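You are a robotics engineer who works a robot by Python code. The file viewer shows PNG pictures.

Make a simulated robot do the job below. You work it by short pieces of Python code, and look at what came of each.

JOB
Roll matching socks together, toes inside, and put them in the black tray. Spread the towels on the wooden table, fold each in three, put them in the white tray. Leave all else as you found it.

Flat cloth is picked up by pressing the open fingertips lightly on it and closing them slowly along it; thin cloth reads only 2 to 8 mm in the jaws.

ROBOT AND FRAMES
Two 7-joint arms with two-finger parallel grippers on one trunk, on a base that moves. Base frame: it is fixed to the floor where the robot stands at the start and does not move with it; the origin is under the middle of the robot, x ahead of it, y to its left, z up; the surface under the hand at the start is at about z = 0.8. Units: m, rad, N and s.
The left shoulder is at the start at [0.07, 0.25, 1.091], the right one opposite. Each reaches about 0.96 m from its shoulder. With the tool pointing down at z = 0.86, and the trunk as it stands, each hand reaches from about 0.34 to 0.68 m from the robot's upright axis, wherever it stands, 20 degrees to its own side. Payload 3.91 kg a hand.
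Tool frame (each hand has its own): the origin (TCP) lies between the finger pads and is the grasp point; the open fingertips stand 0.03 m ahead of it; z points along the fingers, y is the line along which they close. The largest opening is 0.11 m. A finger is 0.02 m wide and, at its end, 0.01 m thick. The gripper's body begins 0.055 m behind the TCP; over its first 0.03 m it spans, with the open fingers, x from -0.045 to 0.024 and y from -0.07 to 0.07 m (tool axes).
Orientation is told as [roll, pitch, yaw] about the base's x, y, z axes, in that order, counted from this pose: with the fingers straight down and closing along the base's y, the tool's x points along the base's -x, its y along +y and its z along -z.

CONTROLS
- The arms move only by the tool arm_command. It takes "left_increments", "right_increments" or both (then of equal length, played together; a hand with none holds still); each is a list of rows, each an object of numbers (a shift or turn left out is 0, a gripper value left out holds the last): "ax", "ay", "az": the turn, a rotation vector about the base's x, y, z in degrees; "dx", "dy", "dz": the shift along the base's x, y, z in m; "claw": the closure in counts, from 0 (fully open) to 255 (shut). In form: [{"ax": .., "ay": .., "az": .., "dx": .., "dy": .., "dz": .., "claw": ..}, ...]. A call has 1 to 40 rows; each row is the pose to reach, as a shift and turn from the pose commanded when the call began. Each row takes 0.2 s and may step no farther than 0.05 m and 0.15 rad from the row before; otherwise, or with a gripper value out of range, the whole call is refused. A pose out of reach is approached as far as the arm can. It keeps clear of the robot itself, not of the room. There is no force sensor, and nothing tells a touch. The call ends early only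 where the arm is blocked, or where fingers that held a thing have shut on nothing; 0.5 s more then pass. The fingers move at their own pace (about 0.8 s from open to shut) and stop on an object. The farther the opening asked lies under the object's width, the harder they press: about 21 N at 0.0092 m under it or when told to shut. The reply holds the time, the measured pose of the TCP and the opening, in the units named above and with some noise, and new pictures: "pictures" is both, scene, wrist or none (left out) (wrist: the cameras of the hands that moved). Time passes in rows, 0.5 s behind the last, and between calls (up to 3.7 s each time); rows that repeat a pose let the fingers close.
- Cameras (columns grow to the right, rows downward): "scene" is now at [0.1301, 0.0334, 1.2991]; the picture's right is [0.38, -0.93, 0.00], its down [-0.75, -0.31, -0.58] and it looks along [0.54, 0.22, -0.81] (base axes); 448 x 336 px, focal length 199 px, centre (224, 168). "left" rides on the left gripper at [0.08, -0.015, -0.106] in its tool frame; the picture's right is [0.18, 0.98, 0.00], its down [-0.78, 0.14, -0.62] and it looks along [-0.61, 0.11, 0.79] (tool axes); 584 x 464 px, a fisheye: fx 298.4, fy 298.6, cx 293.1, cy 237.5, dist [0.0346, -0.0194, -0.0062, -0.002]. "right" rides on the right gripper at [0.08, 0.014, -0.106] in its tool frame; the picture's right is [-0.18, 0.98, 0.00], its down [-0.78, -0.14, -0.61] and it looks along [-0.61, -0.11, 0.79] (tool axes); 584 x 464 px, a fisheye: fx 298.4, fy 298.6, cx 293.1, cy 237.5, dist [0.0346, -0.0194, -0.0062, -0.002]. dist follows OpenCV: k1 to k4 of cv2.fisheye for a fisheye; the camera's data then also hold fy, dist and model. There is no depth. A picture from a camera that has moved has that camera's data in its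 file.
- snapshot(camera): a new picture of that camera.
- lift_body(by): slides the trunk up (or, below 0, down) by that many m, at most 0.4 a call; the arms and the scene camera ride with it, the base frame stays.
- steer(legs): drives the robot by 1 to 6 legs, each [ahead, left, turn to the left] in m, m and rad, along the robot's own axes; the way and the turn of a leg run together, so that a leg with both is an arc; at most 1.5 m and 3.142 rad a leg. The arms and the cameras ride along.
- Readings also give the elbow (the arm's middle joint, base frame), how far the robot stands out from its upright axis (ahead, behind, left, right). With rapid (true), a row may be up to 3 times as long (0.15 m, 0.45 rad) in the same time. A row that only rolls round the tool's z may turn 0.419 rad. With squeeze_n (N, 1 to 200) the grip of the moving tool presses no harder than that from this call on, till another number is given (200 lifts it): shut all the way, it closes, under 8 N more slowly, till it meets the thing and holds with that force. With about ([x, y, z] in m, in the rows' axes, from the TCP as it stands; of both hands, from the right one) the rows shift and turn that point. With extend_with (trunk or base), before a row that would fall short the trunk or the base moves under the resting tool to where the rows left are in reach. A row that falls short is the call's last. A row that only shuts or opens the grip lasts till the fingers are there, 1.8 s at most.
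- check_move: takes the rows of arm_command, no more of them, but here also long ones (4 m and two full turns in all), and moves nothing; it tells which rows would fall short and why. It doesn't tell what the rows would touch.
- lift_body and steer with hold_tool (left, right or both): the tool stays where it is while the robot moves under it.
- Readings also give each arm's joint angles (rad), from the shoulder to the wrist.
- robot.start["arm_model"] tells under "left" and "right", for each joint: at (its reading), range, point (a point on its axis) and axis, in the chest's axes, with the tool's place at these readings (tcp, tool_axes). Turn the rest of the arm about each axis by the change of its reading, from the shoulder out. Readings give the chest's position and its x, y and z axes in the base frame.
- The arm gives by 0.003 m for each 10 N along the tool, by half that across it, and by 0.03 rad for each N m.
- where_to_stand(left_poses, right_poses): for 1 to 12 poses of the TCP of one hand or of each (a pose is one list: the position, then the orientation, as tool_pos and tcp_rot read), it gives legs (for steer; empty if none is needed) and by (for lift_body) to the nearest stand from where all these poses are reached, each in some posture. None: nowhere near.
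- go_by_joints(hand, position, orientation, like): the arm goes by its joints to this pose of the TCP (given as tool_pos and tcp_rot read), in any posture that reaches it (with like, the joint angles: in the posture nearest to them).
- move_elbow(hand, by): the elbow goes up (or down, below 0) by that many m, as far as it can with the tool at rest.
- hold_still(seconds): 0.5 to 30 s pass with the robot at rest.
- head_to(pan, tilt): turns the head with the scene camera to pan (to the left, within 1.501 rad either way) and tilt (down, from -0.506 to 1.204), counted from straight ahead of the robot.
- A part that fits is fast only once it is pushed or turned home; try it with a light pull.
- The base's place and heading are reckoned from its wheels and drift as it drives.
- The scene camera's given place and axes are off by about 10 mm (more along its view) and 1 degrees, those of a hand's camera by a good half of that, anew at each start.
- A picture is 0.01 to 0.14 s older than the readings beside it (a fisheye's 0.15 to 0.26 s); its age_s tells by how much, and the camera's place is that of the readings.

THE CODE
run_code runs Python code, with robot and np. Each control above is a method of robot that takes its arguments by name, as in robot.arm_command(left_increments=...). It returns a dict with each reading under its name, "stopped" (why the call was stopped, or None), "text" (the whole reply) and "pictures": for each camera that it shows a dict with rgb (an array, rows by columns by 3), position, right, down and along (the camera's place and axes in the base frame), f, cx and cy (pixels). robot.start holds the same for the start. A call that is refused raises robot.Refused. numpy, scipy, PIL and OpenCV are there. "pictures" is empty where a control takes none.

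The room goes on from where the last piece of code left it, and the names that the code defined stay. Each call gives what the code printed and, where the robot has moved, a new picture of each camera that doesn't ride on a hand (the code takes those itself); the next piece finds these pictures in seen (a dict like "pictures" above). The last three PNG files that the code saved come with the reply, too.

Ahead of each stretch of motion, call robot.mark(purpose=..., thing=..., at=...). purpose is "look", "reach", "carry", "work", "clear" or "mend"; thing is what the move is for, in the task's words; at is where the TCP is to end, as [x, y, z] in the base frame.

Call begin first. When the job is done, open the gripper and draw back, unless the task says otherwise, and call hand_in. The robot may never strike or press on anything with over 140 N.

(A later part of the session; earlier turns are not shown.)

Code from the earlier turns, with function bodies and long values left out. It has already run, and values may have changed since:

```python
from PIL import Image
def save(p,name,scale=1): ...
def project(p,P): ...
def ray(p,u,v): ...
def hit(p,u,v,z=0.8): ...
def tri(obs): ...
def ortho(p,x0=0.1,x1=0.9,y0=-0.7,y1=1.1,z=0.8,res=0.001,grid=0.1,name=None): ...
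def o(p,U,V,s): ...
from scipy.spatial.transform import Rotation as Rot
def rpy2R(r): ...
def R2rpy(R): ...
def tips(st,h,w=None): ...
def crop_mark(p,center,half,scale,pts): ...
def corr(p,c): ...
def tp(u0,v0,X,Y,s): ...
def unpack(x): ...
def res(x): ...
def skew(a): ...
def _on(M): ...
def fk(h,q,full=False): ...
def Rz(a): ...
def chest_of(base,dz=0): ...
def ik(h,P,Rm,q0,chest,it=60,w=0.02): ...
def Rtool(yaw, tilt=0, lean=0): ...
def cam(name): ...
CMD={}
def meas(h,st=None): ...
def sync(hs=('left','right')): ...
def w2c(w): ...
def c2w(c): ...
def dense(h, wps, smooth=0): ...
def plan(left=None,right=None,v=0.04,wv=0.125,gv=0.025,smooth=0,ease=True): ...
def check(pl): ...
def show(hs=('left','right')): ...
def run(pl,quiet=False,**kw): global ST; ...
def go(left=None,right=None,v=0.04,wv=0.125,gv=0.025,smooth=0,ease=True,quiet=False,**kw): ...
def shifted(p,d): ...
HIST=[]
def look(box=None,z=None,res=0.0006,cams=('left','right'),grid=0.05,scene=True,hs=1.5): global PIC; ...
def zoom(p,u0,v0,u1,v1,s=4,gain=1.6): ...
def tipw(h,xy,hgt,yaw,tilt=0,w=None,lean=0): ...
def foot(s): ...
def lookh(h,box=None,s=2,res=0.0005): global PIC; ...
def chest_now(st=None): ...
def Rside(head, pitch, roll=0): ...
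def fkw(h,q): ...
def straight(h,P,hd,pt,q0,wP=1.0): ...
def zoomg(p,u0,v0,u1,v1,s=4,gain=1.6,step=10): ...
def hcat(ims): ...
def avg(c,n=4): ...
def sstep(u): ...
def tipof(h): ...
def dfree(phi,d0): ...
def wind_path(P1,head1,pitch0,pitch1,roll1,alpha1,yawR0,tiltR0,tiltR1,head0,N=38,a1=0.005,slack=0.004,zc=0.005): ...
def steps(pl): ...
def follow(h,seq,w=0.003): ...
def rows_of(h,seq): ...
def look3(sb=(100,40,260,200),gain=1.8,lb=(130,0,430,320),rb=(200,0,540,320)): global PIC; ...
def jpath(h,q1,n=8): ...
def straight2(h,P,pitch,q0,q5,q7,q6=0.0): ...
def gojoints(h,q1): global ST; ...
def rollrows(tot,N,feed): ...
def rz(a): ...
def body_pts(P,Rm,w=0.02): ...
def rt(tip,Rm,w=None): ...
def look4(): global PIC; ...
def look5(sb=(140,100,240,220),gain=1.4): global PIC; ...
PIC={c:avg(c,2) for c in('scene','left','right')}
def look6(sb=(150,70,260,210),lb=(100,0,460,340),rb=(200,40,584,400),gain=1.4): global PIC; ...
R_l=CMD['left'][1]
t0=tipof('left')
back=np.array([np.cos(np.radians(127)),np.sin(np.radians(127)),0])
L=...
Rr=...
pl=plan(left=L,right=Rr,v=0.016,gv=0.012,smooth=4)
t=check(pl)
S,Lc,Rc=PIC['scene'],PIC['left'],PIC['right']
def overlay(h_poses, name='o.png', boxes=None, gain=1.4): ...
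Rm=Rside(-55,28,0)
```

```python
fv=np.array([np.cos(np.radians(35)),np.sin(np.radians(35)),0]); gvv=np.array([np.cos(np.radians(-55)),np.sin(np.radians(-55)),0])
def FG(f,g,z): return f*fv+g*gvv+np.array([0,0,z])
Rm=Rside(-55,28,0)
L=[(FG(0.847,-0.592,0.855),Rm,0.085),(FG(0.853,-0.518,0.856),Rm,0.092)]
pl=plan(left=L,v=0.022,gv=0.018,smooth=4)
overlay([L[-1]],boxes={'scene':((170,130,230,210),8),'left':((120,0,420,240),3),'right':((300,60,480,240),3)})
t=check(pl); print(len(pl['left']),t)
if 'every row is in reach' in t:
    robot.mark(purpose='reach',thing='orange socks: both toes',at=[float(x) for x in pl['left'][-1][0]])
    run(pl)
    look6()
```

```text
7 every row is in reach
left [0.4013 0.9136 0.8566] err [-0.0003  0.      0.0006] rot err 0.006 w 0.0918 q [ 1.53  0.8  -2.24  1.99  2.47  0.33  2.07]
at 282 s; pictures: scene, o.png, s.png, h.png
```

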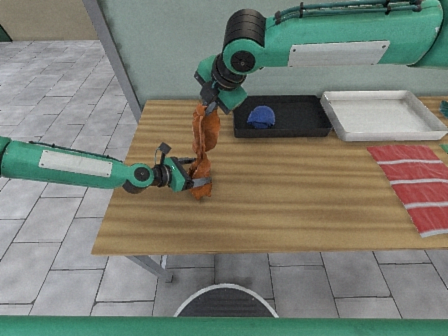

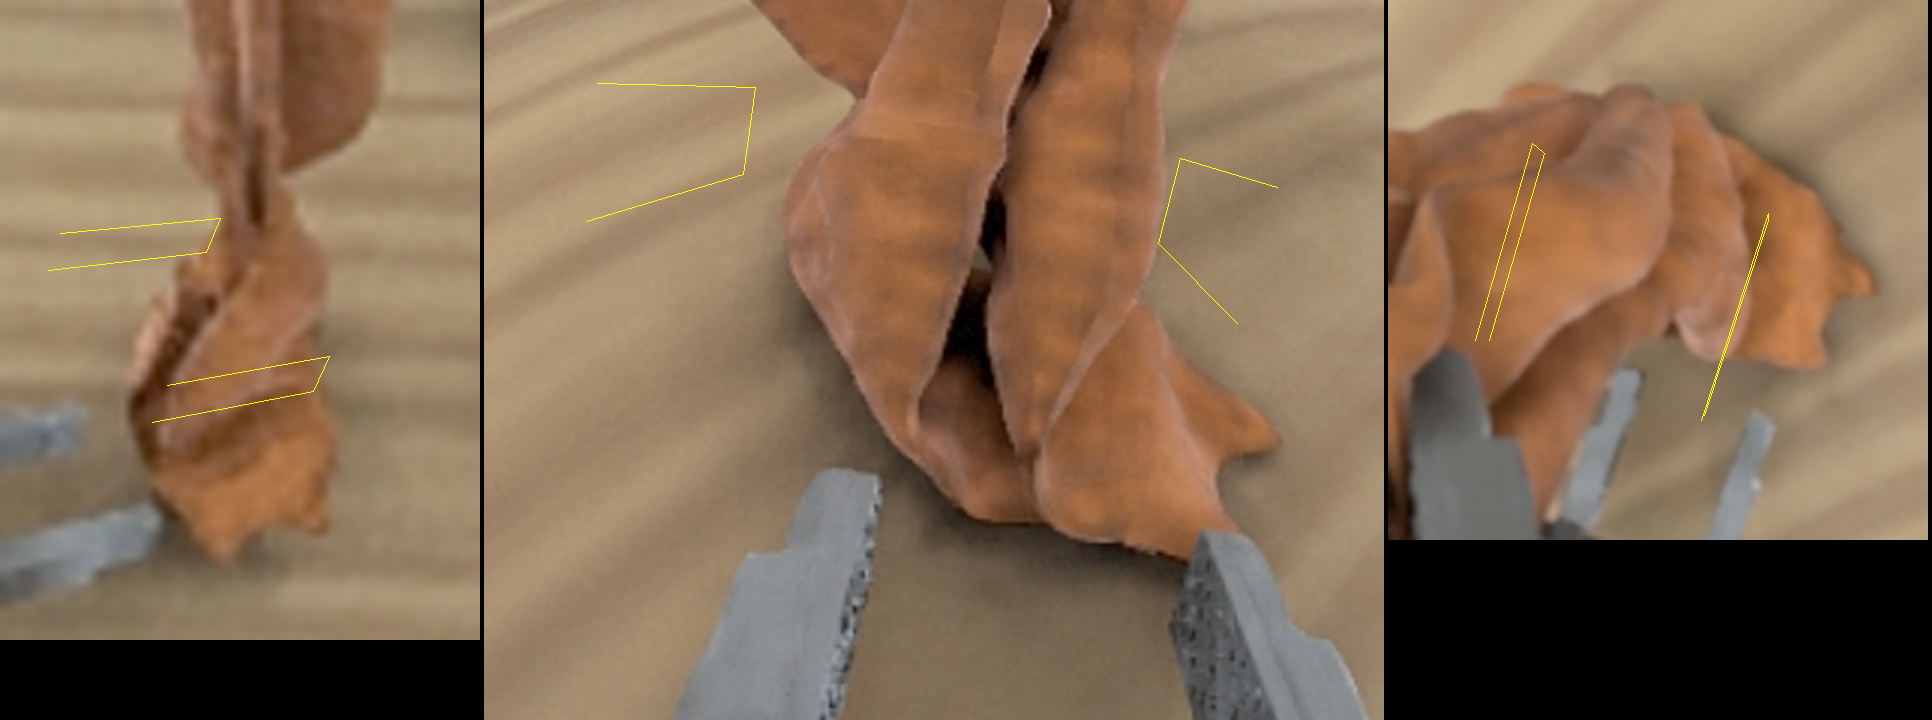

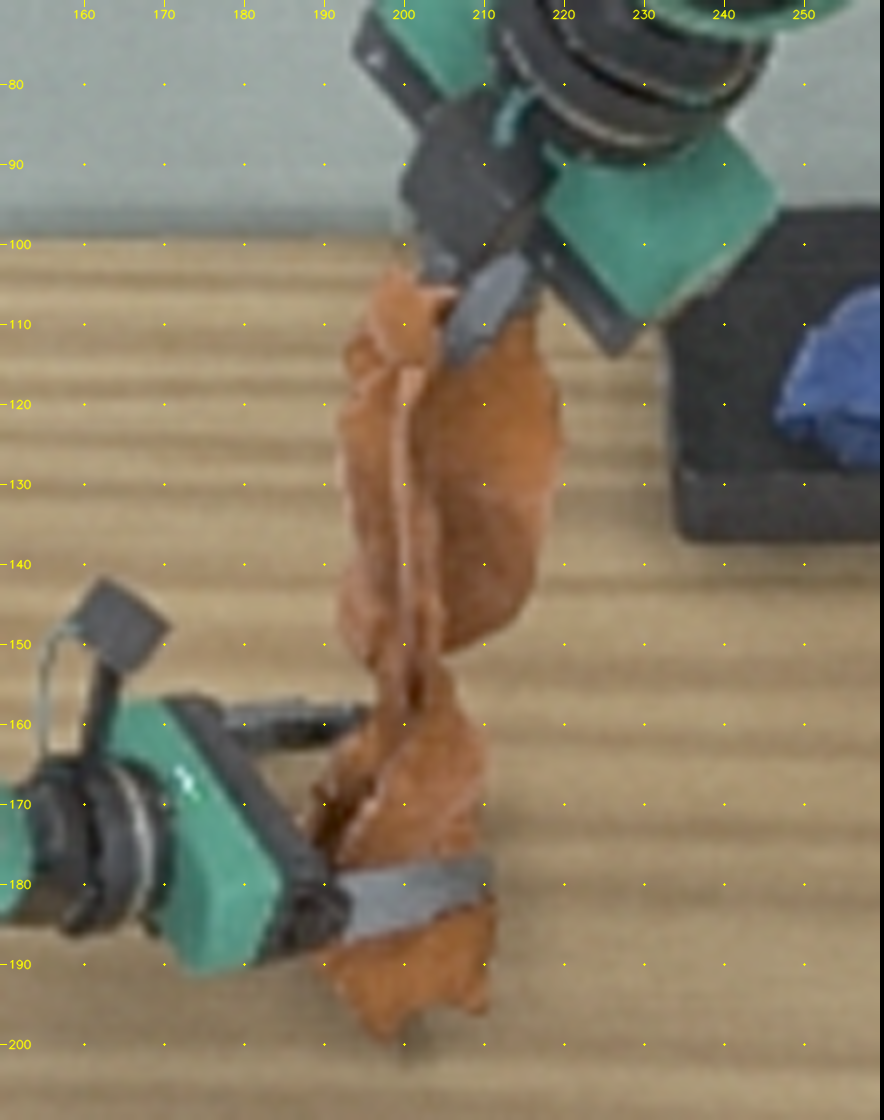

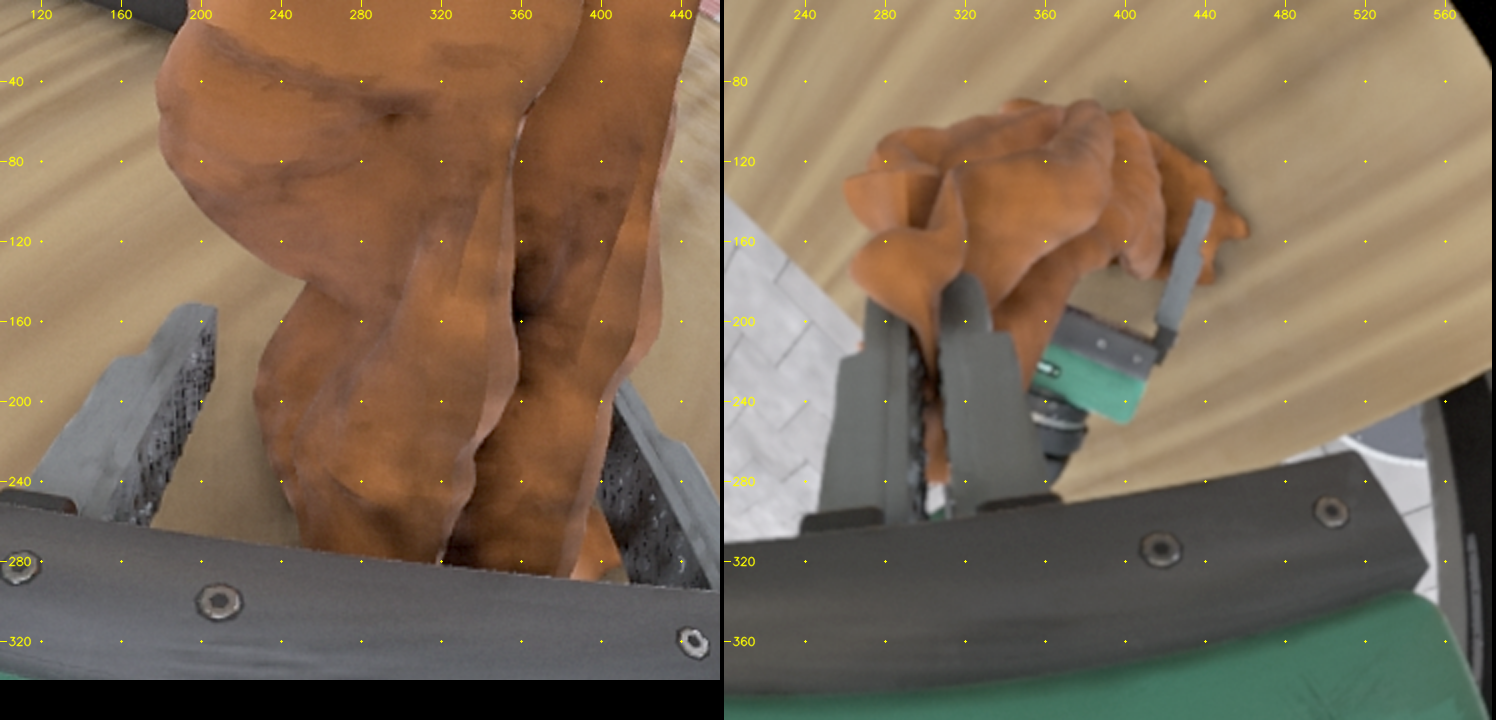

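```python
Rm=Rside(-55,28,0)
L=[(FG(0.845,-0.517,0.852),Rm,0.045),(FG(0.838,-0.516,0.846),Rm,0.014),(FG(0.836,-0.516,0.846),Rm,0.013)]
Rr=[rt((0.431,0.863,1.068),Rtool(138,-30),0.0),rt((0.428,0.860,1.085),Rtool(137,-30),0.0),rt((0.427,0.858,1.105),Rtool(136,-30),0.0)]
pl=plan(left=L,right=Rr,v=0.012,gv=0.016,smooth=4)
t=check(pl); print(len(pl['left']),t)
if 'every row is in reach' in t:
    robot.mark(purpose='reach',thing='orange socks: both toes',at=[float(x) for x in pl['left'][-1][0]])
    run(pl)
    look6()
```

```text
8 every row is in reach
left [0.3885 0.9022 0.8467] err [-0.0003  0.      0.0007] rot err 0.005 w 0.0412 q [ 1.51  0.77 -2.26  2.01  2.48  0.38  2.05]
right [0.4156 0.8465 1.1315] err [-0.001  -0.0007  0.0005] rot err 0.010 w 0.0053 q [ 1.91  0.42 -1.68  1.86  1.55 -1.11 -0.86]
at 285 s; pictures: scene, s.png, h.png
```

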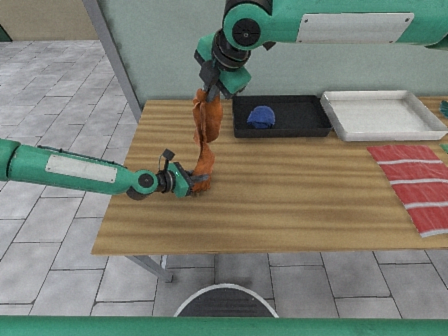

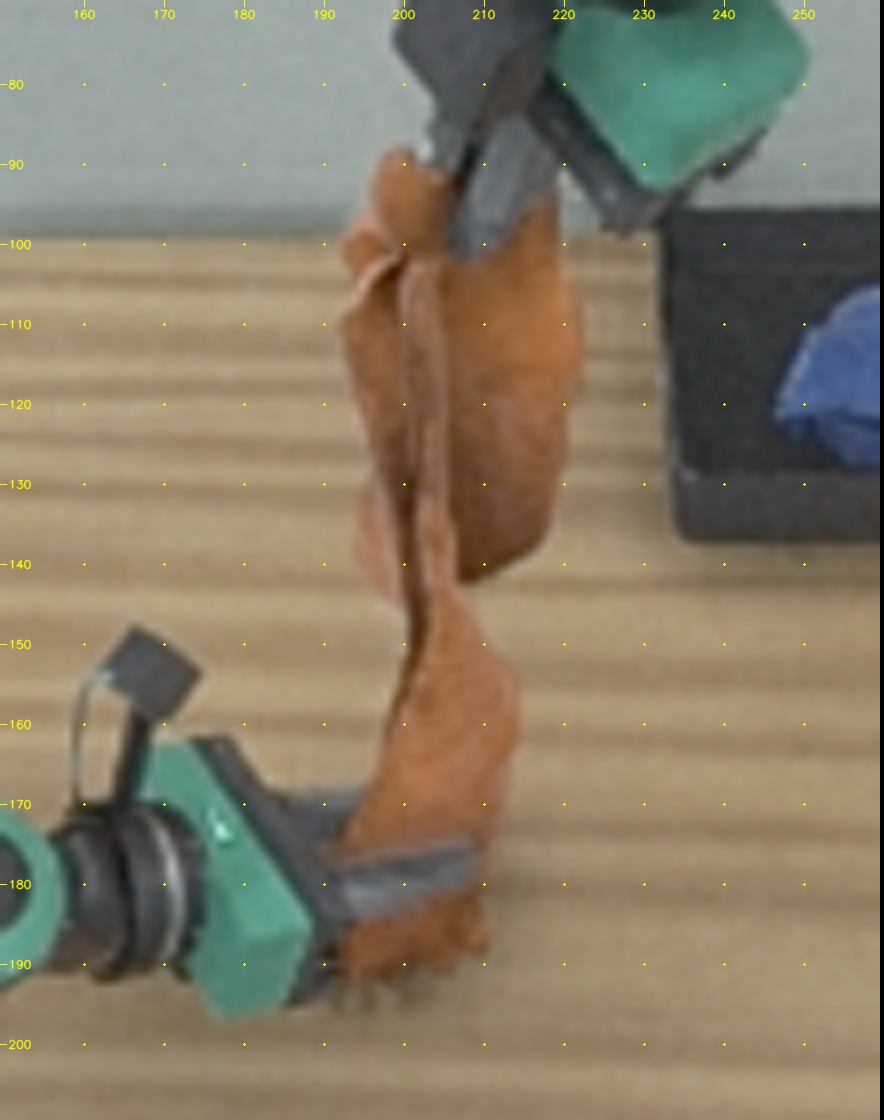

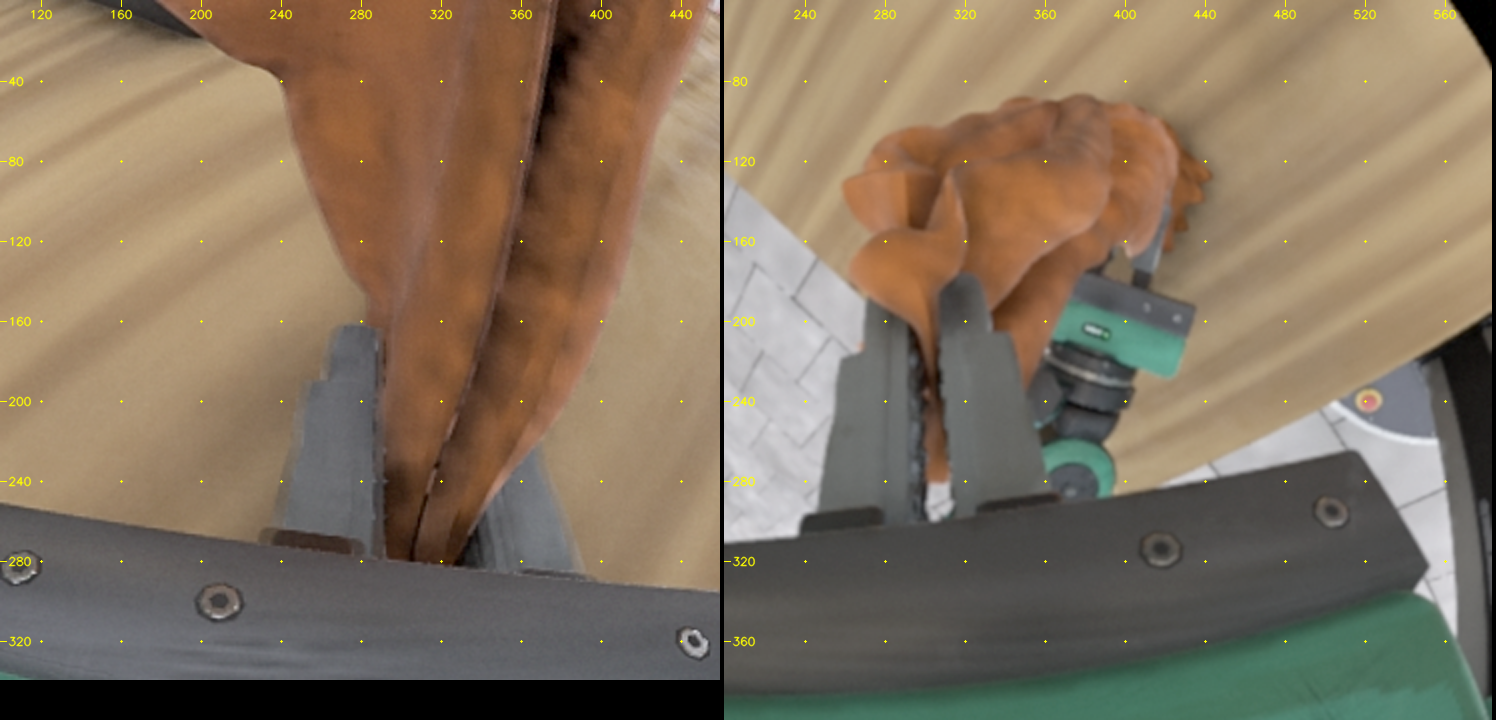

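```python
r=robot.snapshot(camera='left'); print({k:r[k] for k in r if 'width' in k})
PIC={c:avg(c,3) for c in('scene','left','right')}
S,Lc,Rc=PIC['scene'],PIC['left'],PIC['right']
Image.fromarray(hcat([zoomg(S,180,160,225,205,16,1.7,5),zoomg(Rc,380,90,460,190,8,1.7,10)])).save('s.png')
print(tri([(S,210,188),(Rc,443,127)]), tri([(S,205.5,191),(Rc,437,140)]), tri([(S,200.5,191.5),(Rc,431,151)]), tri([(S,195,192),(Rc,424,163)]))
```

```text
{}
(array([0.3525, 0.863 , 0.8096]), [0.00184809220204242, 0.0018480922020424392]) (array([0.3428, 0.8803, 0.8074]), [0.0006665697169468643, 0.0006665697169466826]) (array([0.3371, 0.896 , 0.8134]), [0.0005407970968584404, 0.0005407970968585686]) (array([0.3311, 0.9133, 0.8203]), [0.0008055200027606824, 0.0008055200027605122])
at 285 s; pictures: s.png
```

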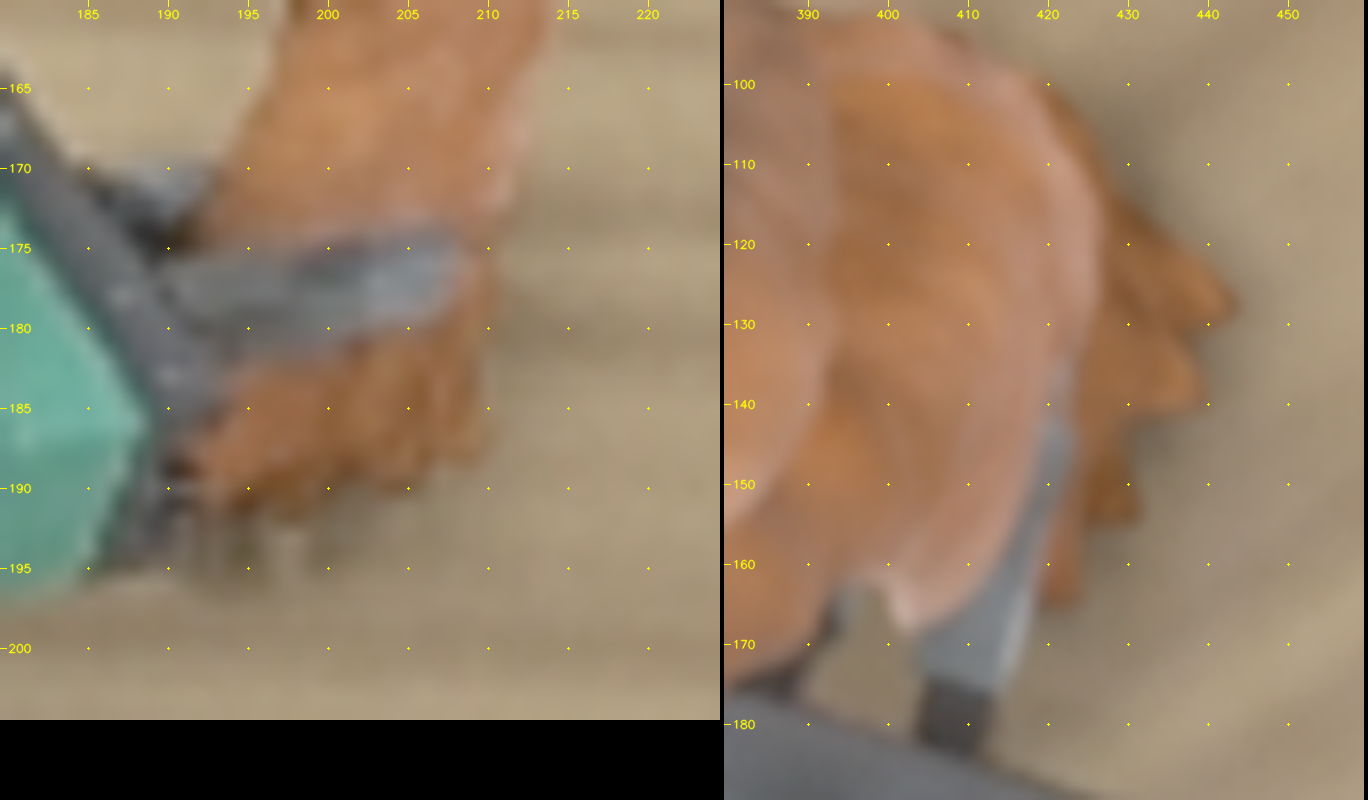

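```python
Rm=Rside(-55,28,0)
L=[(FG(0.832,-0.522,0.846),Rm,0.012)]
Rr=[rt((0.428,0.851,1.140),Rtool(135,-30),0.0)]
pl=plan(left=L,right=Rr,v=0.012,gv=0.016)
t=check(pl); print(len(pl['left']),t)
if 'every row is in reach' in t:
    robot.mark(purpose='reach',thing='orange socks: both toes',at=[float(x) for x in pl['left'][-1][0]])
    run(pl)
    look6()
    Image.fromarray(hcat([zoomg(PIC['scene'],180,150,225,205,14,1.7,5),zoomg(PIC['right'],380,90,460,190,8,1.7,10)])).save('z.png')
```

```text
4 every row is in reach
left [0.3821 0.9043 0.8461] err [-0.     -0.0005  0.0001] rot err 0.007 w 0.0128 q [ 1.5   0.79 -2.26  2.02  2.47  0.39  2.04]
right [0.4165 0.839  1.1662] err [-0.0009 -0.0014  0.0002] rot err 0.010 w 0.0053 q [ 1.96  0.43 -1.65  1.84  1.62 -1.14 -0.89]
at 286 s; pictures: scene, s.png, h.png, z.png
```

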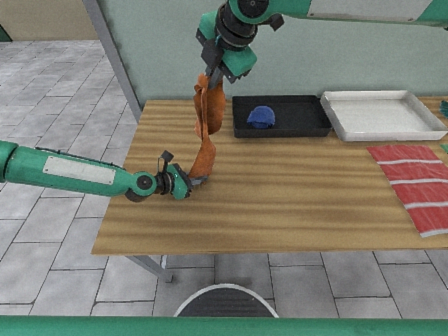

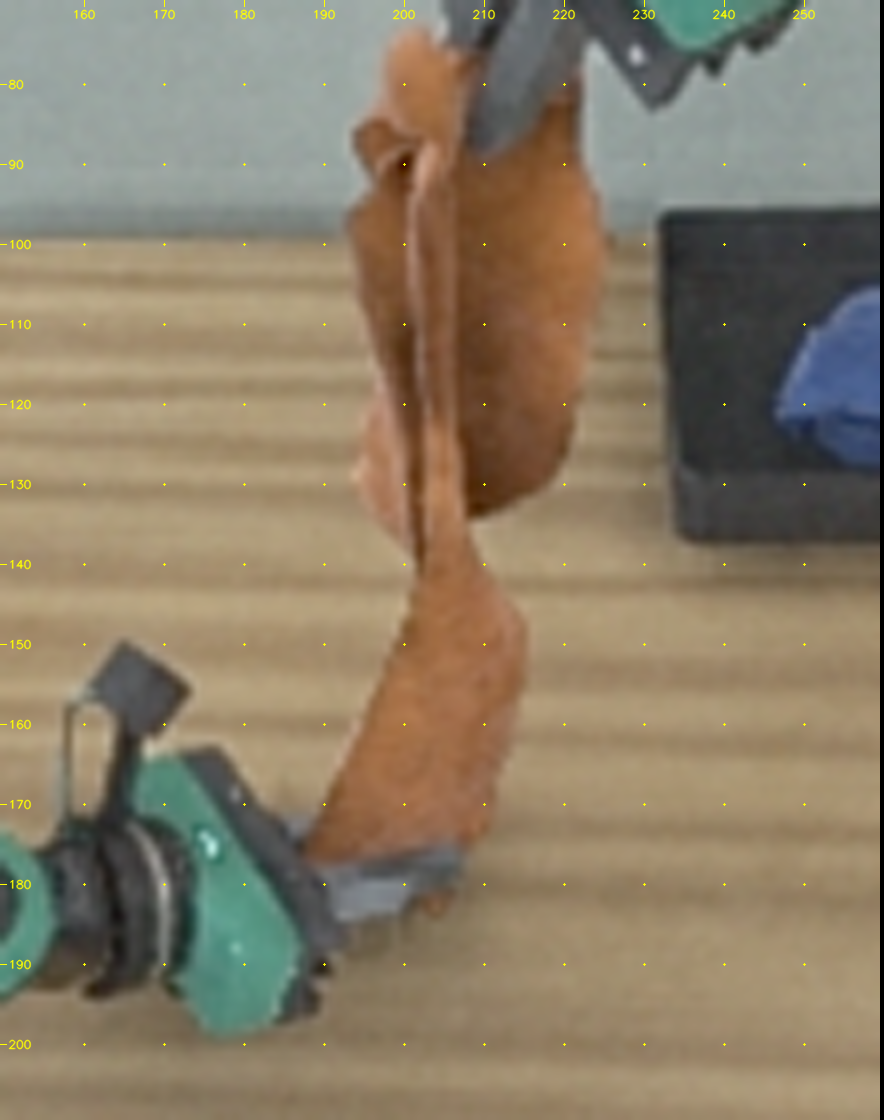

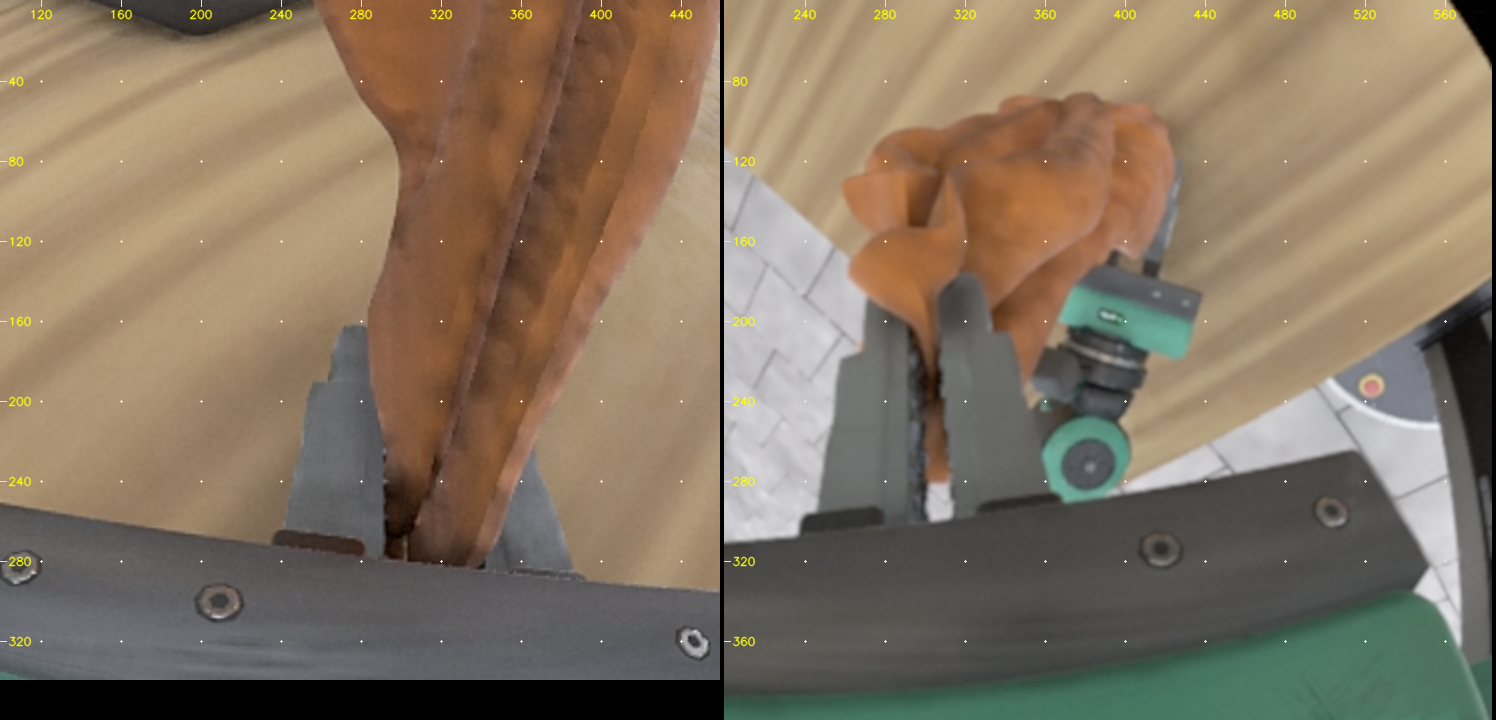

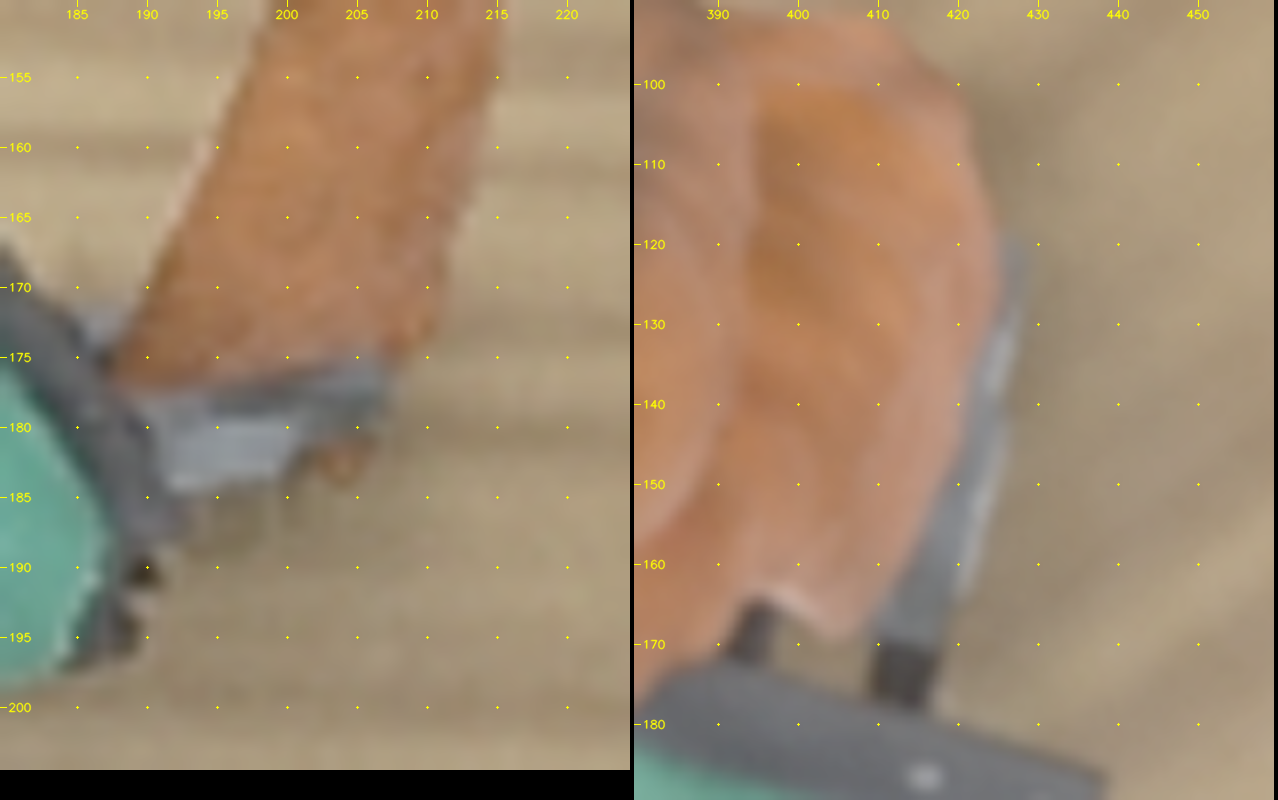

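```python
robot.mark(purpose='reach',thing='orange socks: both toes',at=[float(x) for x in CMD['left'][0]])
run({'left':[(CMD['left'][0],CMD['left'][1],0.0)]},squeeze_n=16)
look6()
```

```text
left [0.3822 0.9046 0.8465] err [ 0.0001 -0.0002  0.0005] rot err 0.004 w 0.0042 q [ 1.52  0.78 -2.26  2.02  2.48  0.39  2.04]
at 287 s; pictures: scene, s.png, h.png
```

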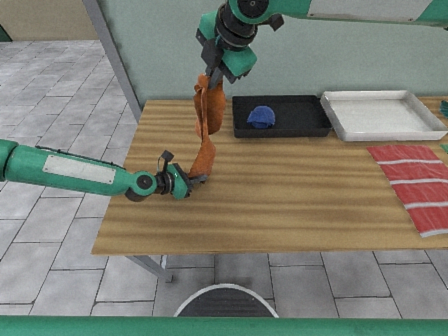

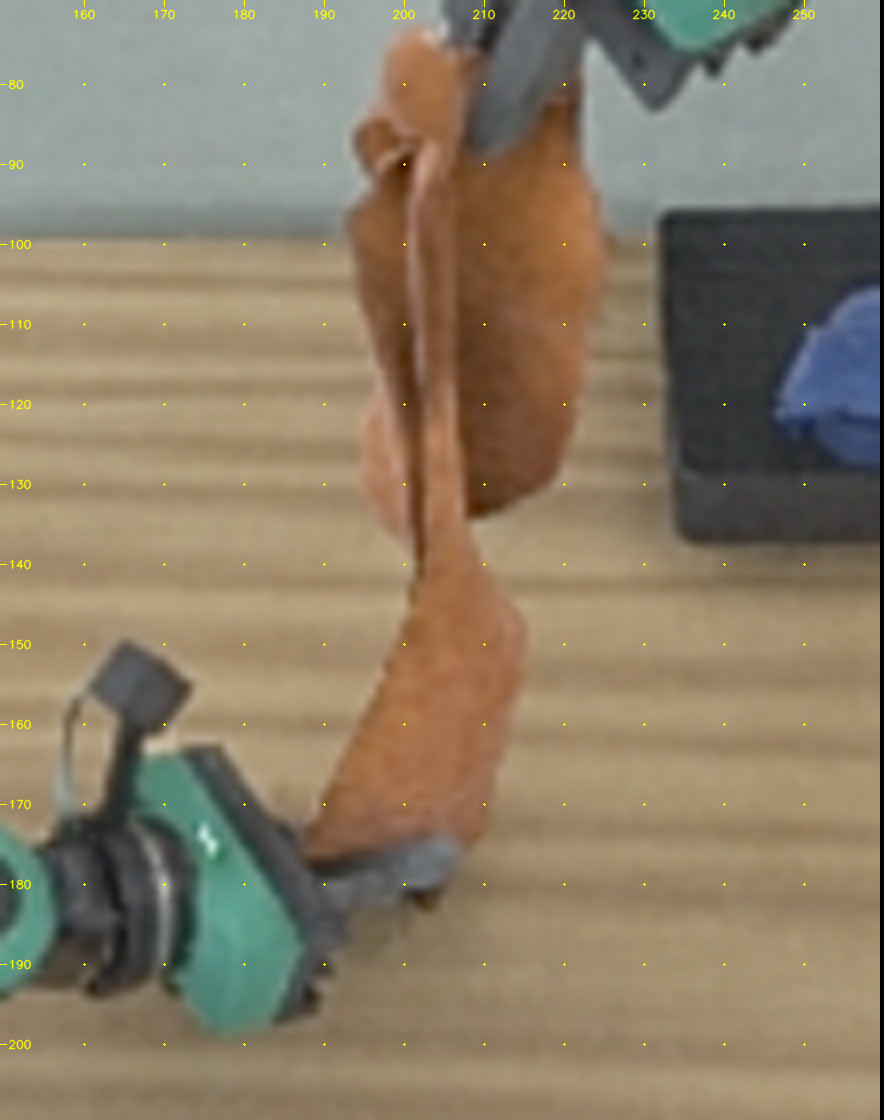

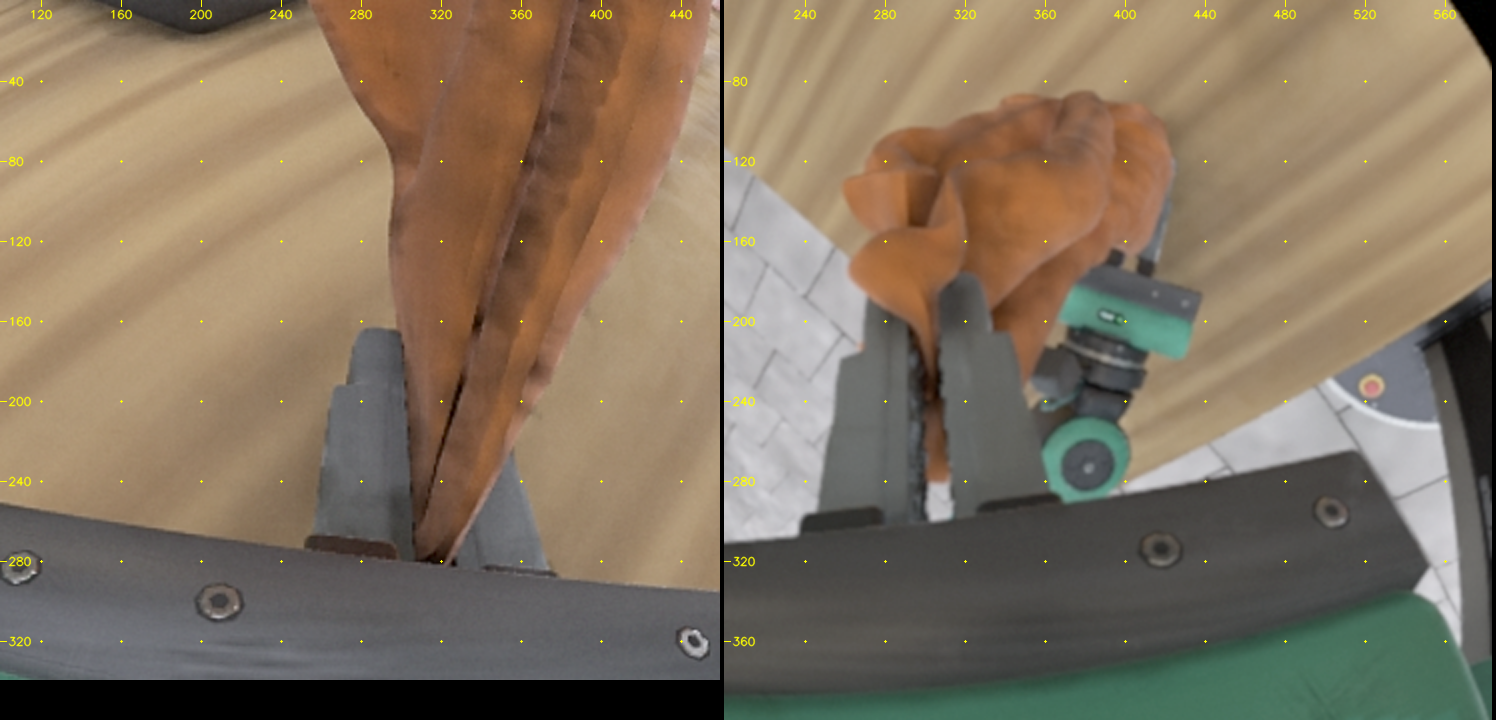

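```python
pl=wind_path((0.36,0.76,1.13),-78,28,8,270,90,135,-30,-10,-55,N=40,a1=0.004,slack=0.015)
print(check(pl))
np.set_printoptions(linewidth=200,precision=2,suppress=True)
for h in('left','right'):
    F=follow(h,pl[h]); print(h); print(F[::4]); print(F[-1])
    stp=[(np.linalg.norm(a[0]-b[0]),Rot.from_matrix(a[1]@b[1].T).magnitude()) for a,b in zip(pl[h][1:],pl[h][:-1])]; print('max step',np.max(stp,0))
np.set_printoptions(precision=3)
print([round(min(v[2] for v in body_pts(P,Rm).values()),3) for P,Rm,_ in pl['left'][:16]])
print([ (P+0.03*Rm[:,2]).round(3) for P,Rm,_ in pl['right'][::5]])
for i,(s,p) in enumerate(HIST):
    if 'left_joint angles' in s: print(i,round(s['time']),np.round(s['left_tool_pos'],3),np.round(s['left_joint angles'],2),np.round(s['right_tool_pos'],3),np.round(s['right_tcp_rot'],2),round(s['left_gripper_width'],4),round(s['right_gripper_width'],4))
```

```text
2 0.546 0.831] [-0.   -0.    1.57] 0.0042 0.0046
3 26 [0.229 0.962 0.951] [ 1.31  0.8  -1.46  2.38  1.39 -1.66  2.17] [0.46  0.866 0.95 ] [0.   0.   1.57] 0.0044 0.0046
4 28 [0.264 1.041 0.839] [ 1.15  1.   -1.59  2.23  1.16 -1.42  1.87] [0.492 0.936 0.838] [-0.   -0.    1.57] 0.0044 0.0046
5 30 [0.25  1.062 0.889] [ 1.21  1.09 -1.52  2.32  1.26 -1.49  1.85] [0.517 0.936 0.888] [0.   0.   1.57] 0.0596 0.0603
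6 33 [0.25  1.06  0.835] [ 1.13  1.06 -1.59  2.26  1.14 -1.4   1.85] [0.511 0.937 0.833] [ 0.01 -0.    1.57] 0.0634 0.0634
7 38 [0.25  1.06  0.834] [ 1.12  1.06 -1.58  2.26  1.13 -1.4   1.84] [0.483 0.777 0.973] [ 0.   -0.    1.57] 0.0598 0.0634
8 41 [0.245 1.068 0.835] [ 1.11  1.12 -1.58  2.28  1.12 -1.33  1.82] [0.483 0.777 0.973] [ 0.   -0.    1.57] 0.0 0.0634
9 45 [0.299 1.07  1.012] [ 1.06  1.52 -1.29  2.28  2.07 -0.53  2.33] [0.523 0.938 0.876] [0.05 0.   1.57] 0.0781 0.0573
10 48 [0.298 1.07  1.012] [ 1.06  1.52 -1.29  2.28  2.07 -0.53  2.33] [0.5   0.938 0.832] [0.12 0.   1.57] 0.0781 0.0069
11 52 [0.298 1.07  1.012] [ 1.06  1.52 -1.29  2.28  2.07 -0.53  2.33] [0.389 0.874 1.311] [-0.52 -0.    1.99] 0.0781 0.0069
12 64 [0.379 0.945 1.006] [ 1.19  1.07 -1.36  2.03  2.07 -0.62  2.3 ] [0.389 0.874 1.31 ] [-0.52 -0.    1.99] 0.0044 0.0069
13 68 [0.367 0.845 1.074] [ 0.92  0.83 -1.    2.1   1.78 -0.52  0.11] [0.501 0.826 1.27 ] [-0.44 -0.    1.79] 0.0044 0.0069
14 73 [0.358 0.759 1.132] [ 1.11  0.64 -1.12  2.11  1.37 -0.46 -1.61] [0.518 0.78  1.175] [-0.17 -0.    1.78] 0.0046 0.0069
15 75 [0.401 0.768 1.132] [ 1.58  0.7  -1.69  2.02  0.75 -0.01 -2.71] [0.518 0.78  1.175] [-0.17 -0.    1.78] 0.0046 0.0069
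16 80 [0.401 0.768 1.131] [ 1.59  0.7  -1.7   2.02 -2.58  0.01 -3.03] [0.472 0.751 1.213] [-0.17 -0.    1.78] 0.0046 0.0399
17 88 [0.403 0.769 1.131] [ 1.59  0.7  -1.69  2.02 -2.58  0.02 -3.03] [0.416 0.727 1.134] [ 0.36 -0.06  1.81] 0.0046 0.0489
18 90 [0.391 0.806 1.136] [ 1.66  0.8  -1.76  2.08 -2.58 -0.06 -3.01] [0.417 0.728 1.133] [ 0.35 -0.07  1.81] 0.0082 0.0317
19 98 [0.392 0.808 1.136] [ 1.66  0.81 -1.76  2.08 -2.58 -0.05 -3.01] [0.406 0.753 1.134] [ 0.36 -0.07  1.81] 0.0082 0.0145
20 104 [0.385 0.827 1.138] [ 1.72  0.85 -1.83  2.1  -2.42 -0.1  -2.81] [0.406 0.755 1.133] [ 0.36 -0.07  1.81] 0.0078 0.0115
21 107 [0.386 0.827 1.138] [ 1.73  0.85 -1.84  2.1  -2.42 -0.11 -2.81] [0.406 0.755 1.133] [ 0.36 -0.07  1.81] 0.0137 0.0115
22 107 [0.386 0.827 1.138] [ 1.73  0.85 -1.84  2.1  -2.42 -0.11 -2.81] [0.406 0.755 1.133] [ 0.36 -0.07  1.81] 0.0137 0.0115
23 123 [0.386 0.828 1.139] [ 1.83  0.83 -1.96  2.1  -2.09 -0.17 -2.32] [0.407 0.754 1.134] [ 0.35 -0.07  1.8 ] 0.0061 0.0105
24 132 [0.382 0.843 1.14 ] [ 1.91  0.85 -2.06  2.12 -2.05 -0.23 -2.13] [0.407 0.754 1.134] [ 0.35 -0.07  1.8 ] 0.0099 0.0103
25 137 [0.382 0.842 1.14 ] [ 1.91  0.85 -2.05  2.12 -2.05 -0.23 -2.13] [0.406 0.754 1.134] [ 0.35 -0.07  1.8 ] 0.0187 0.0103
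26 141 [0.376 0.862 1.142] [ 1.99  0.88 -2.15  2.14 -2.08 -0.28 -2.09] [0.407 0.754 1.134] [ 0.35 -0.07  1.8 ] 0.0189 0.0103
27 148 [0.388 0.815 1.137] [ 1.7   0.82 -1.81  2.09 -2.38 -0.08 -2.73] [0.407 0.753 1.134] [ 0.35 -0.06  1.81] 0.0042 0.0105
28 150 [0.383 0.836 1.14 ] [ 1.79  0.87 -1.91  2.11 -2.26 -0.15 -2.54] [0.406 0.755 1.134] [ 0.35 -0.07  1.8 ] 0.016 0.0103
29 152 [0.367 0.895 1.146] [ 2.07  0.96 -2.23  2.16 -2.23 -0.33 -2.19] [0.406 0.755 1.134] [ 0.35 -0.06  1.8 ] 0.0128 0.0103
30 156 [0.381 0.832 1.133] [ 1.8   0.85 -1.95  2.11 -2.09 -0.17 -2.38] [0.407 0.754 1.134] [ 0.35 -0.06  1.8 ] 0.0126 0.0103
31 164 [0.363 0.899 1.14 ] [ 2.06  0.97 -2.25  2.17 -2.24 -0.34 -2.21] [0.681 0.682 0.88 ] [ 0.88 -0.16 -0.24] 0.0032 0.0095
32 170 [0.363 0.899 1.14 ] [ 2.07  0.97 -2.25  2.17 -2.24 -0.34 -2.21] [0.647 0.635 0.966] [ 0.88 -0.16 -0.24] 0.0032 0.0504
33 176 [0.364 0.898 1.14 ] [ 2.06  0.97 -2.25  2.17 -2.24 -0.34 -2.21] [0.539 0.334 0.885] [ 0.   -0.    1.57] 0.0032 0.0504
34 179 [0.364 0.898 1.14 ] [ 2.07  0.97 -2.25  2.17 -2.24 -0.34 -2.21] [0.51 0.33 0.83] [ 0.   -0.    1.57] 0.0032 0.0034
35 191 [0.318 1.078 1.047] [ 1.12  1.47 -1.25  2.14  2.38 -0.75  2.02] [0.269 0.814 1.205] [-0.35 -0.    1.84] 0.0032 0.0036
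36 199 [0.318 1.078 1.047] [ 1.12  1.47 -1.25  2.15  2.38 -0.75  2.02] [0.495 0.726 0.852] [0.   0.   1.58] 0.0032 0.0036
37 200 [0.318 1.078 1.047] [ 1.12  1.47 -1.25  2.14  2.38 -0.75  2.02] [0.515 0.724 0.832] [ 0.05 -0.    1.58] 0.0032 0.0521
38 202 [0.318 1.078 1.047] [ 1.12  1.47 -1.25  2.14  2.38 -0.75  2.02] [0.498 0.725 0.832] [ 0.12 -0.    1.57] 0.0032 0.0067
39 207 [0.318 1.077 1.047] [ 1.12  1.47 -1.24  2.15  2.39 -0.75  2.03] [0.389 0.864 1.31 ] [-0.52 -0.    1.92] 0.0905 0.0063
40 207 [0.318 1.077 1.047] [ 1.12  1.47 -1.24  2.15  2.39 -0.75  2.03] [0.389 0.864 1.31 ] [-0.52 -0.    1.92] 0.0905 0.0063
41 216 [0.318 1.077 1.047] [ 1.12  1.47 -1.24  2.14  2.39 -0.75  2.03] [0.383 0.87  1.314] [ 0.    0.   -1.04] 0.0905 0.0057
42 216 [0.318 1.077 1.047] [ 1.12  1.47 -1.24  2.14  2.39 -0.75  2.03] [0.383 0.87  1.314] [ 0.    0.   -1.04] 0.0905 0.0057
43 220 [0.412 0.928 1.014] [ 1.22  0.98 -1.35  1.94  2.06 -0.65  2.33] [0.383 0.869 1.314] [ 0.    0.   -1.04] 0.0506 0.0057
44 223 [0.412 0.929 1.014] [ 1.22  0.98 -1.35  1.94  2.06 -0.66  2.32] [0.383 0.87  1.314] [ 0.    0.   -1.04] 0.0025 0.0057
45 228 [0.369 0.977 1.022] [ 1.16  1.15 -1.3   2.05  2.14 -0.68  2.24] [0.39  0.865 1.312] [-0.48 -0.    1.88] 0.0025 0.0055
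46 232 [0.265 0.985 1.05 ] [ 1.15  1.33 -1.26  2.29  2.25 -0.74  2.17] [0.39  0.865 1.311] [-0.48  0.    1.89] 0.0025 0.0055
47 232 [0.265 0.985 1.05 ] [ 1.15  1.33 -1.26  2.29  2.25 -0.74  2.17] [0.39  0.865 1.311] [-0.48  0.    1.89] 0.0025 0.0055
48 236 [0.358 1.081 1.102] [ 1.4   1.28 -1.22  2.01  2.12 -1.18  2.37] [0.39  0.866 1.311] [-0.48  0.    1.89] 0.0025 0.0055
49 241 [0.37  1.014 1.031] [ 1.12  1.22 -1.23  2.03  2.23 -0.76  2.15] [0.39  0.865 1.311] [-0.48  0.    1.89] 0.0899 0.0055
50 241 [0.37  1.014 1.031] [ 1.12  1.22 -1.23  2.03  2.23 -0.76  2.15] [0.39  0.865 1.311] [-0.48  0.    1.89] 0.0899 0.0055
51 247 [0.336 0.996 1.061] [ 1.25  1.32 -1.34  2.31  1.65 -0.49  2.93] [0.4   0.877 1.313] [-0.26  0.    0.44] 0.0838 0.0053
52 253 [0.39 0.94 1.06] [ 2.16  0.93 -2.4   2.18  2.04 -0.02  2.78] [0.4   0.877 1.313] [-0.26  0.    0.44] 0.0027 0.0053
53 256 [0.342 1.01  1.106] [ 2.02  1.23 -2.02  2.12  2.41 -0.74  2.21] [0.391 0.866 1.312] [-0.43  0.    1.89] 0.0027 0.0053
54 261 [0.381 1.024 0.9  ] [ 1.48  1.11 -1.94  1.88  2.46 -0.57  1.74] [0.429 0.881 1.089] [-0.35  0.    1.88] 0.0027 0.0053
55 266 [0.354 0.916 0.856] [ 1.48  0.89 -2.2   2.06  2.45  0.2   2.38] [0.43  0.886 1.08 ] [-0.34  0.    1.92] 0.0027 0.0053
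56 268 [0.356 0.898 0.858] [ 1.57  0.8  -2.28  2.08  2.59  0.26  2.41] [0.477 0.977 1.003] [-0.35 -0.01  2.36] 0.0027 0.0053
57 268 [0.356 0.898 0.858] [ 1.57  0.8  -2.28  2.08  2.59  0.26  2.41] [0.477 0.977 1.003] [-0.35 -0.01  2.36] 0.0027 0.0053
58 268 [0.356 0.898 0.858] [ 1.57  0.8  -2.28  2.08  2.59  0.26  2.41] [0.477 0.977 1.003] [-0.35 -0.01  2.36] 0.0027 0.0053
59 271 [0.373 0.801 0.951] [ 1.86  0.5  -2.33  2.11  2.88  0.38  2.65] [0.522 0.917 0.992] [-0.48 -0.    2.59] 0.0027 0.0053
60 274 [0.335 0.877 0.911] [ 1.81  0.66 -2.46  2.24  2.71  0.54  2.52] [0.452 0.879 1.047] [-0.52 -0.    2.48] 0.0027 0.0053
61 276 [0.364 0.924 0.847] [ 1.61  0.79 -2.39  2.1   2.55  0.45  2.38] [0.452 0.879 1.046] [-0.52 -0.    2.48] 0.0027 0.0053
62 279 [0.327 0.972 0.841] [ 1.47  1.02 -2.3   2.15  2.32  0.37  2.04] [0.421 0.853 1.088] [-0.52 -0.    2.44] 0.0504 0.0053
63 282 [0.401 0.914 0.857] [ 1.53  0.8  -2.24  1.99  2.47  0.33  2.07] [0.421 0.852 1.088] [-0.52 -0.    2.44] 0.0918 0.0053
64 284 [0.388 0.902 0.847] [ 1.51  0.77 -2.26  2.01  2.48  0.38  2.05] [0.416 0.846 1.132] [-0.52  0.    2.38] 0.0412 0.0053
65 286 [0.382 0.904 0.846] [ 1.5   0.79 -2.26  2.02  2.47  0.39  2.04] [0.416 0.839 1.166] [-0.52 -0.    2.36] 0.0128 0.0053
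66 287 [0.382 0.905 0.846] [ 1.52  0.78 -2.26  2.02  2.48  0.39  2.04] [0.416 0.839 1.166] [-0.52 -0.    2.36] 0.0042 0.0053
at 287 s; pictures: scene
```

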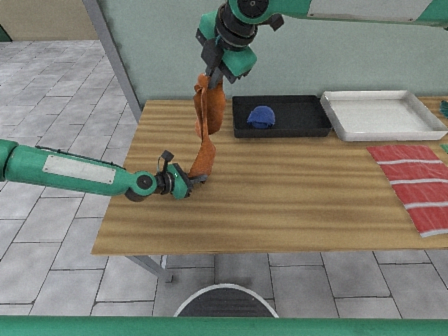

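```python
pl=wind_path((0.36,0.76,1.13),-78,28,8,270,90,135,-30,-10,-55,N=40,a1=0.004,slack=0.015)
print(check(pl))
np.set_printoptions(linewidth=200,precision=2,suppress=True)
for h in('left','right'):
    F=follow(h,pl[h]); print(h); print(F[3::6]); print(F[-1])
    stp=[(np.linalg.norm(a[0]-b[0]),Rot.from_matrix(a[1]@b[1].T).magnitude()) for a,b in zip(pl[h][1:],pl[h][:-1])]; print('max step',np.max(stp,0)*100)
np.set_printoptions(precision=3)
print([float(round(min(v[2] for v in body_pts(P,Rm).values()),3)) for P,Rm,_ in pl['left'][:16]])
print(np.array([ (P+0.03*Rm[:,2]).round(3) for P,Rm,_ in pl['right'][::5]]))
Image.fromarray(hcat([zoom(HIST[i][1]['scene'],170,20,290,170,4,1.5) for i in(13,14,15,16)])).save('b.png')
```

```text
start: d 0.29271072040196755 a -0.08087190548423945 alpha 1.3136656675817815
end: d 0.16871072040196755 phi 360.0 right tip [0.527 0.784 1.145]
every row is in reach
left
[[ 1.57  0.75 -2.33  2.01  2.31  0.38  1.81  0.  ]
 [ 1.68  0.7  -2.41  2.04  2.1   0.45  1.34  0.  ]
 [ 1.79  0.65 -2.44  2.08  1.98  0.53  0.78  0.  ]
 [ 1.9   0.59 -2.43  2.12  1.95  0.58  0.18  0.  ]
 [ 2.04  0.52 -2.42  2.14  1.94  0.59 -0.41  0.  ]
 [ 2.16  0.46 -2.42  2.13  1.89  0.58 -0.96  0.  ]
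 [ 2.19  0.44 -2.42  2.1   1.76  0.58 -1.48  0.  ]]
[ 2.19  0.44 -2.42  2.1   1.76  0.58 -1.48  0.  ]
max step [ 1.23 12.63]
right
[[ 1.96  0.43 -1.66  1.86  1.59 -1.14 -0.83  0.  ]
 [ 1.99  0.43 -1.68  1.85  1.55 -1.19 -0.66  0.  ]
 [ 2.01  0.35 -1.69  1.68  1.56 -1.28 -0.55  0.  ]
 [ 2.    0.23 -1.7   1.43  1.64 -1.37 -0.57  0.  ]
 [ 1.96  0.2  -1.69  1.29  1.71 -1.44 -0.69  0.  ]
 [ 1.94  0.23 -1.69  1.27  1.76 -1.5  -0.74  0.  ]
 [ 1.94  0.27 -1.69  1.32  1.79 -1.53 -0.74  0.  ]]
[ 1.94  0.27 -1.69  1.32  1.79 -1.53 -0.74  0.  ]
max step [0.96 3.69]
[0.822, 0.821, 0.818, 0.815, 0.814, 0.815, 0.817, 0.821, 0.826, 0.833, 0.842, 0.852, 0.864, 0.874, 0.881, 0.889]
[[0.428 0.851 1.14 ]
 [0.423 0.839 1.137]
 [0.441 0.829 1.144]
 [0.48  0.829 1.163]
 [0.516 0.841 1.173]
 [0.539 0.836 1.165]
 [0.543 0.815 1.153]
 [0.535 0.794 1.146]]
at 287 s; pictures: scene, b.png
```

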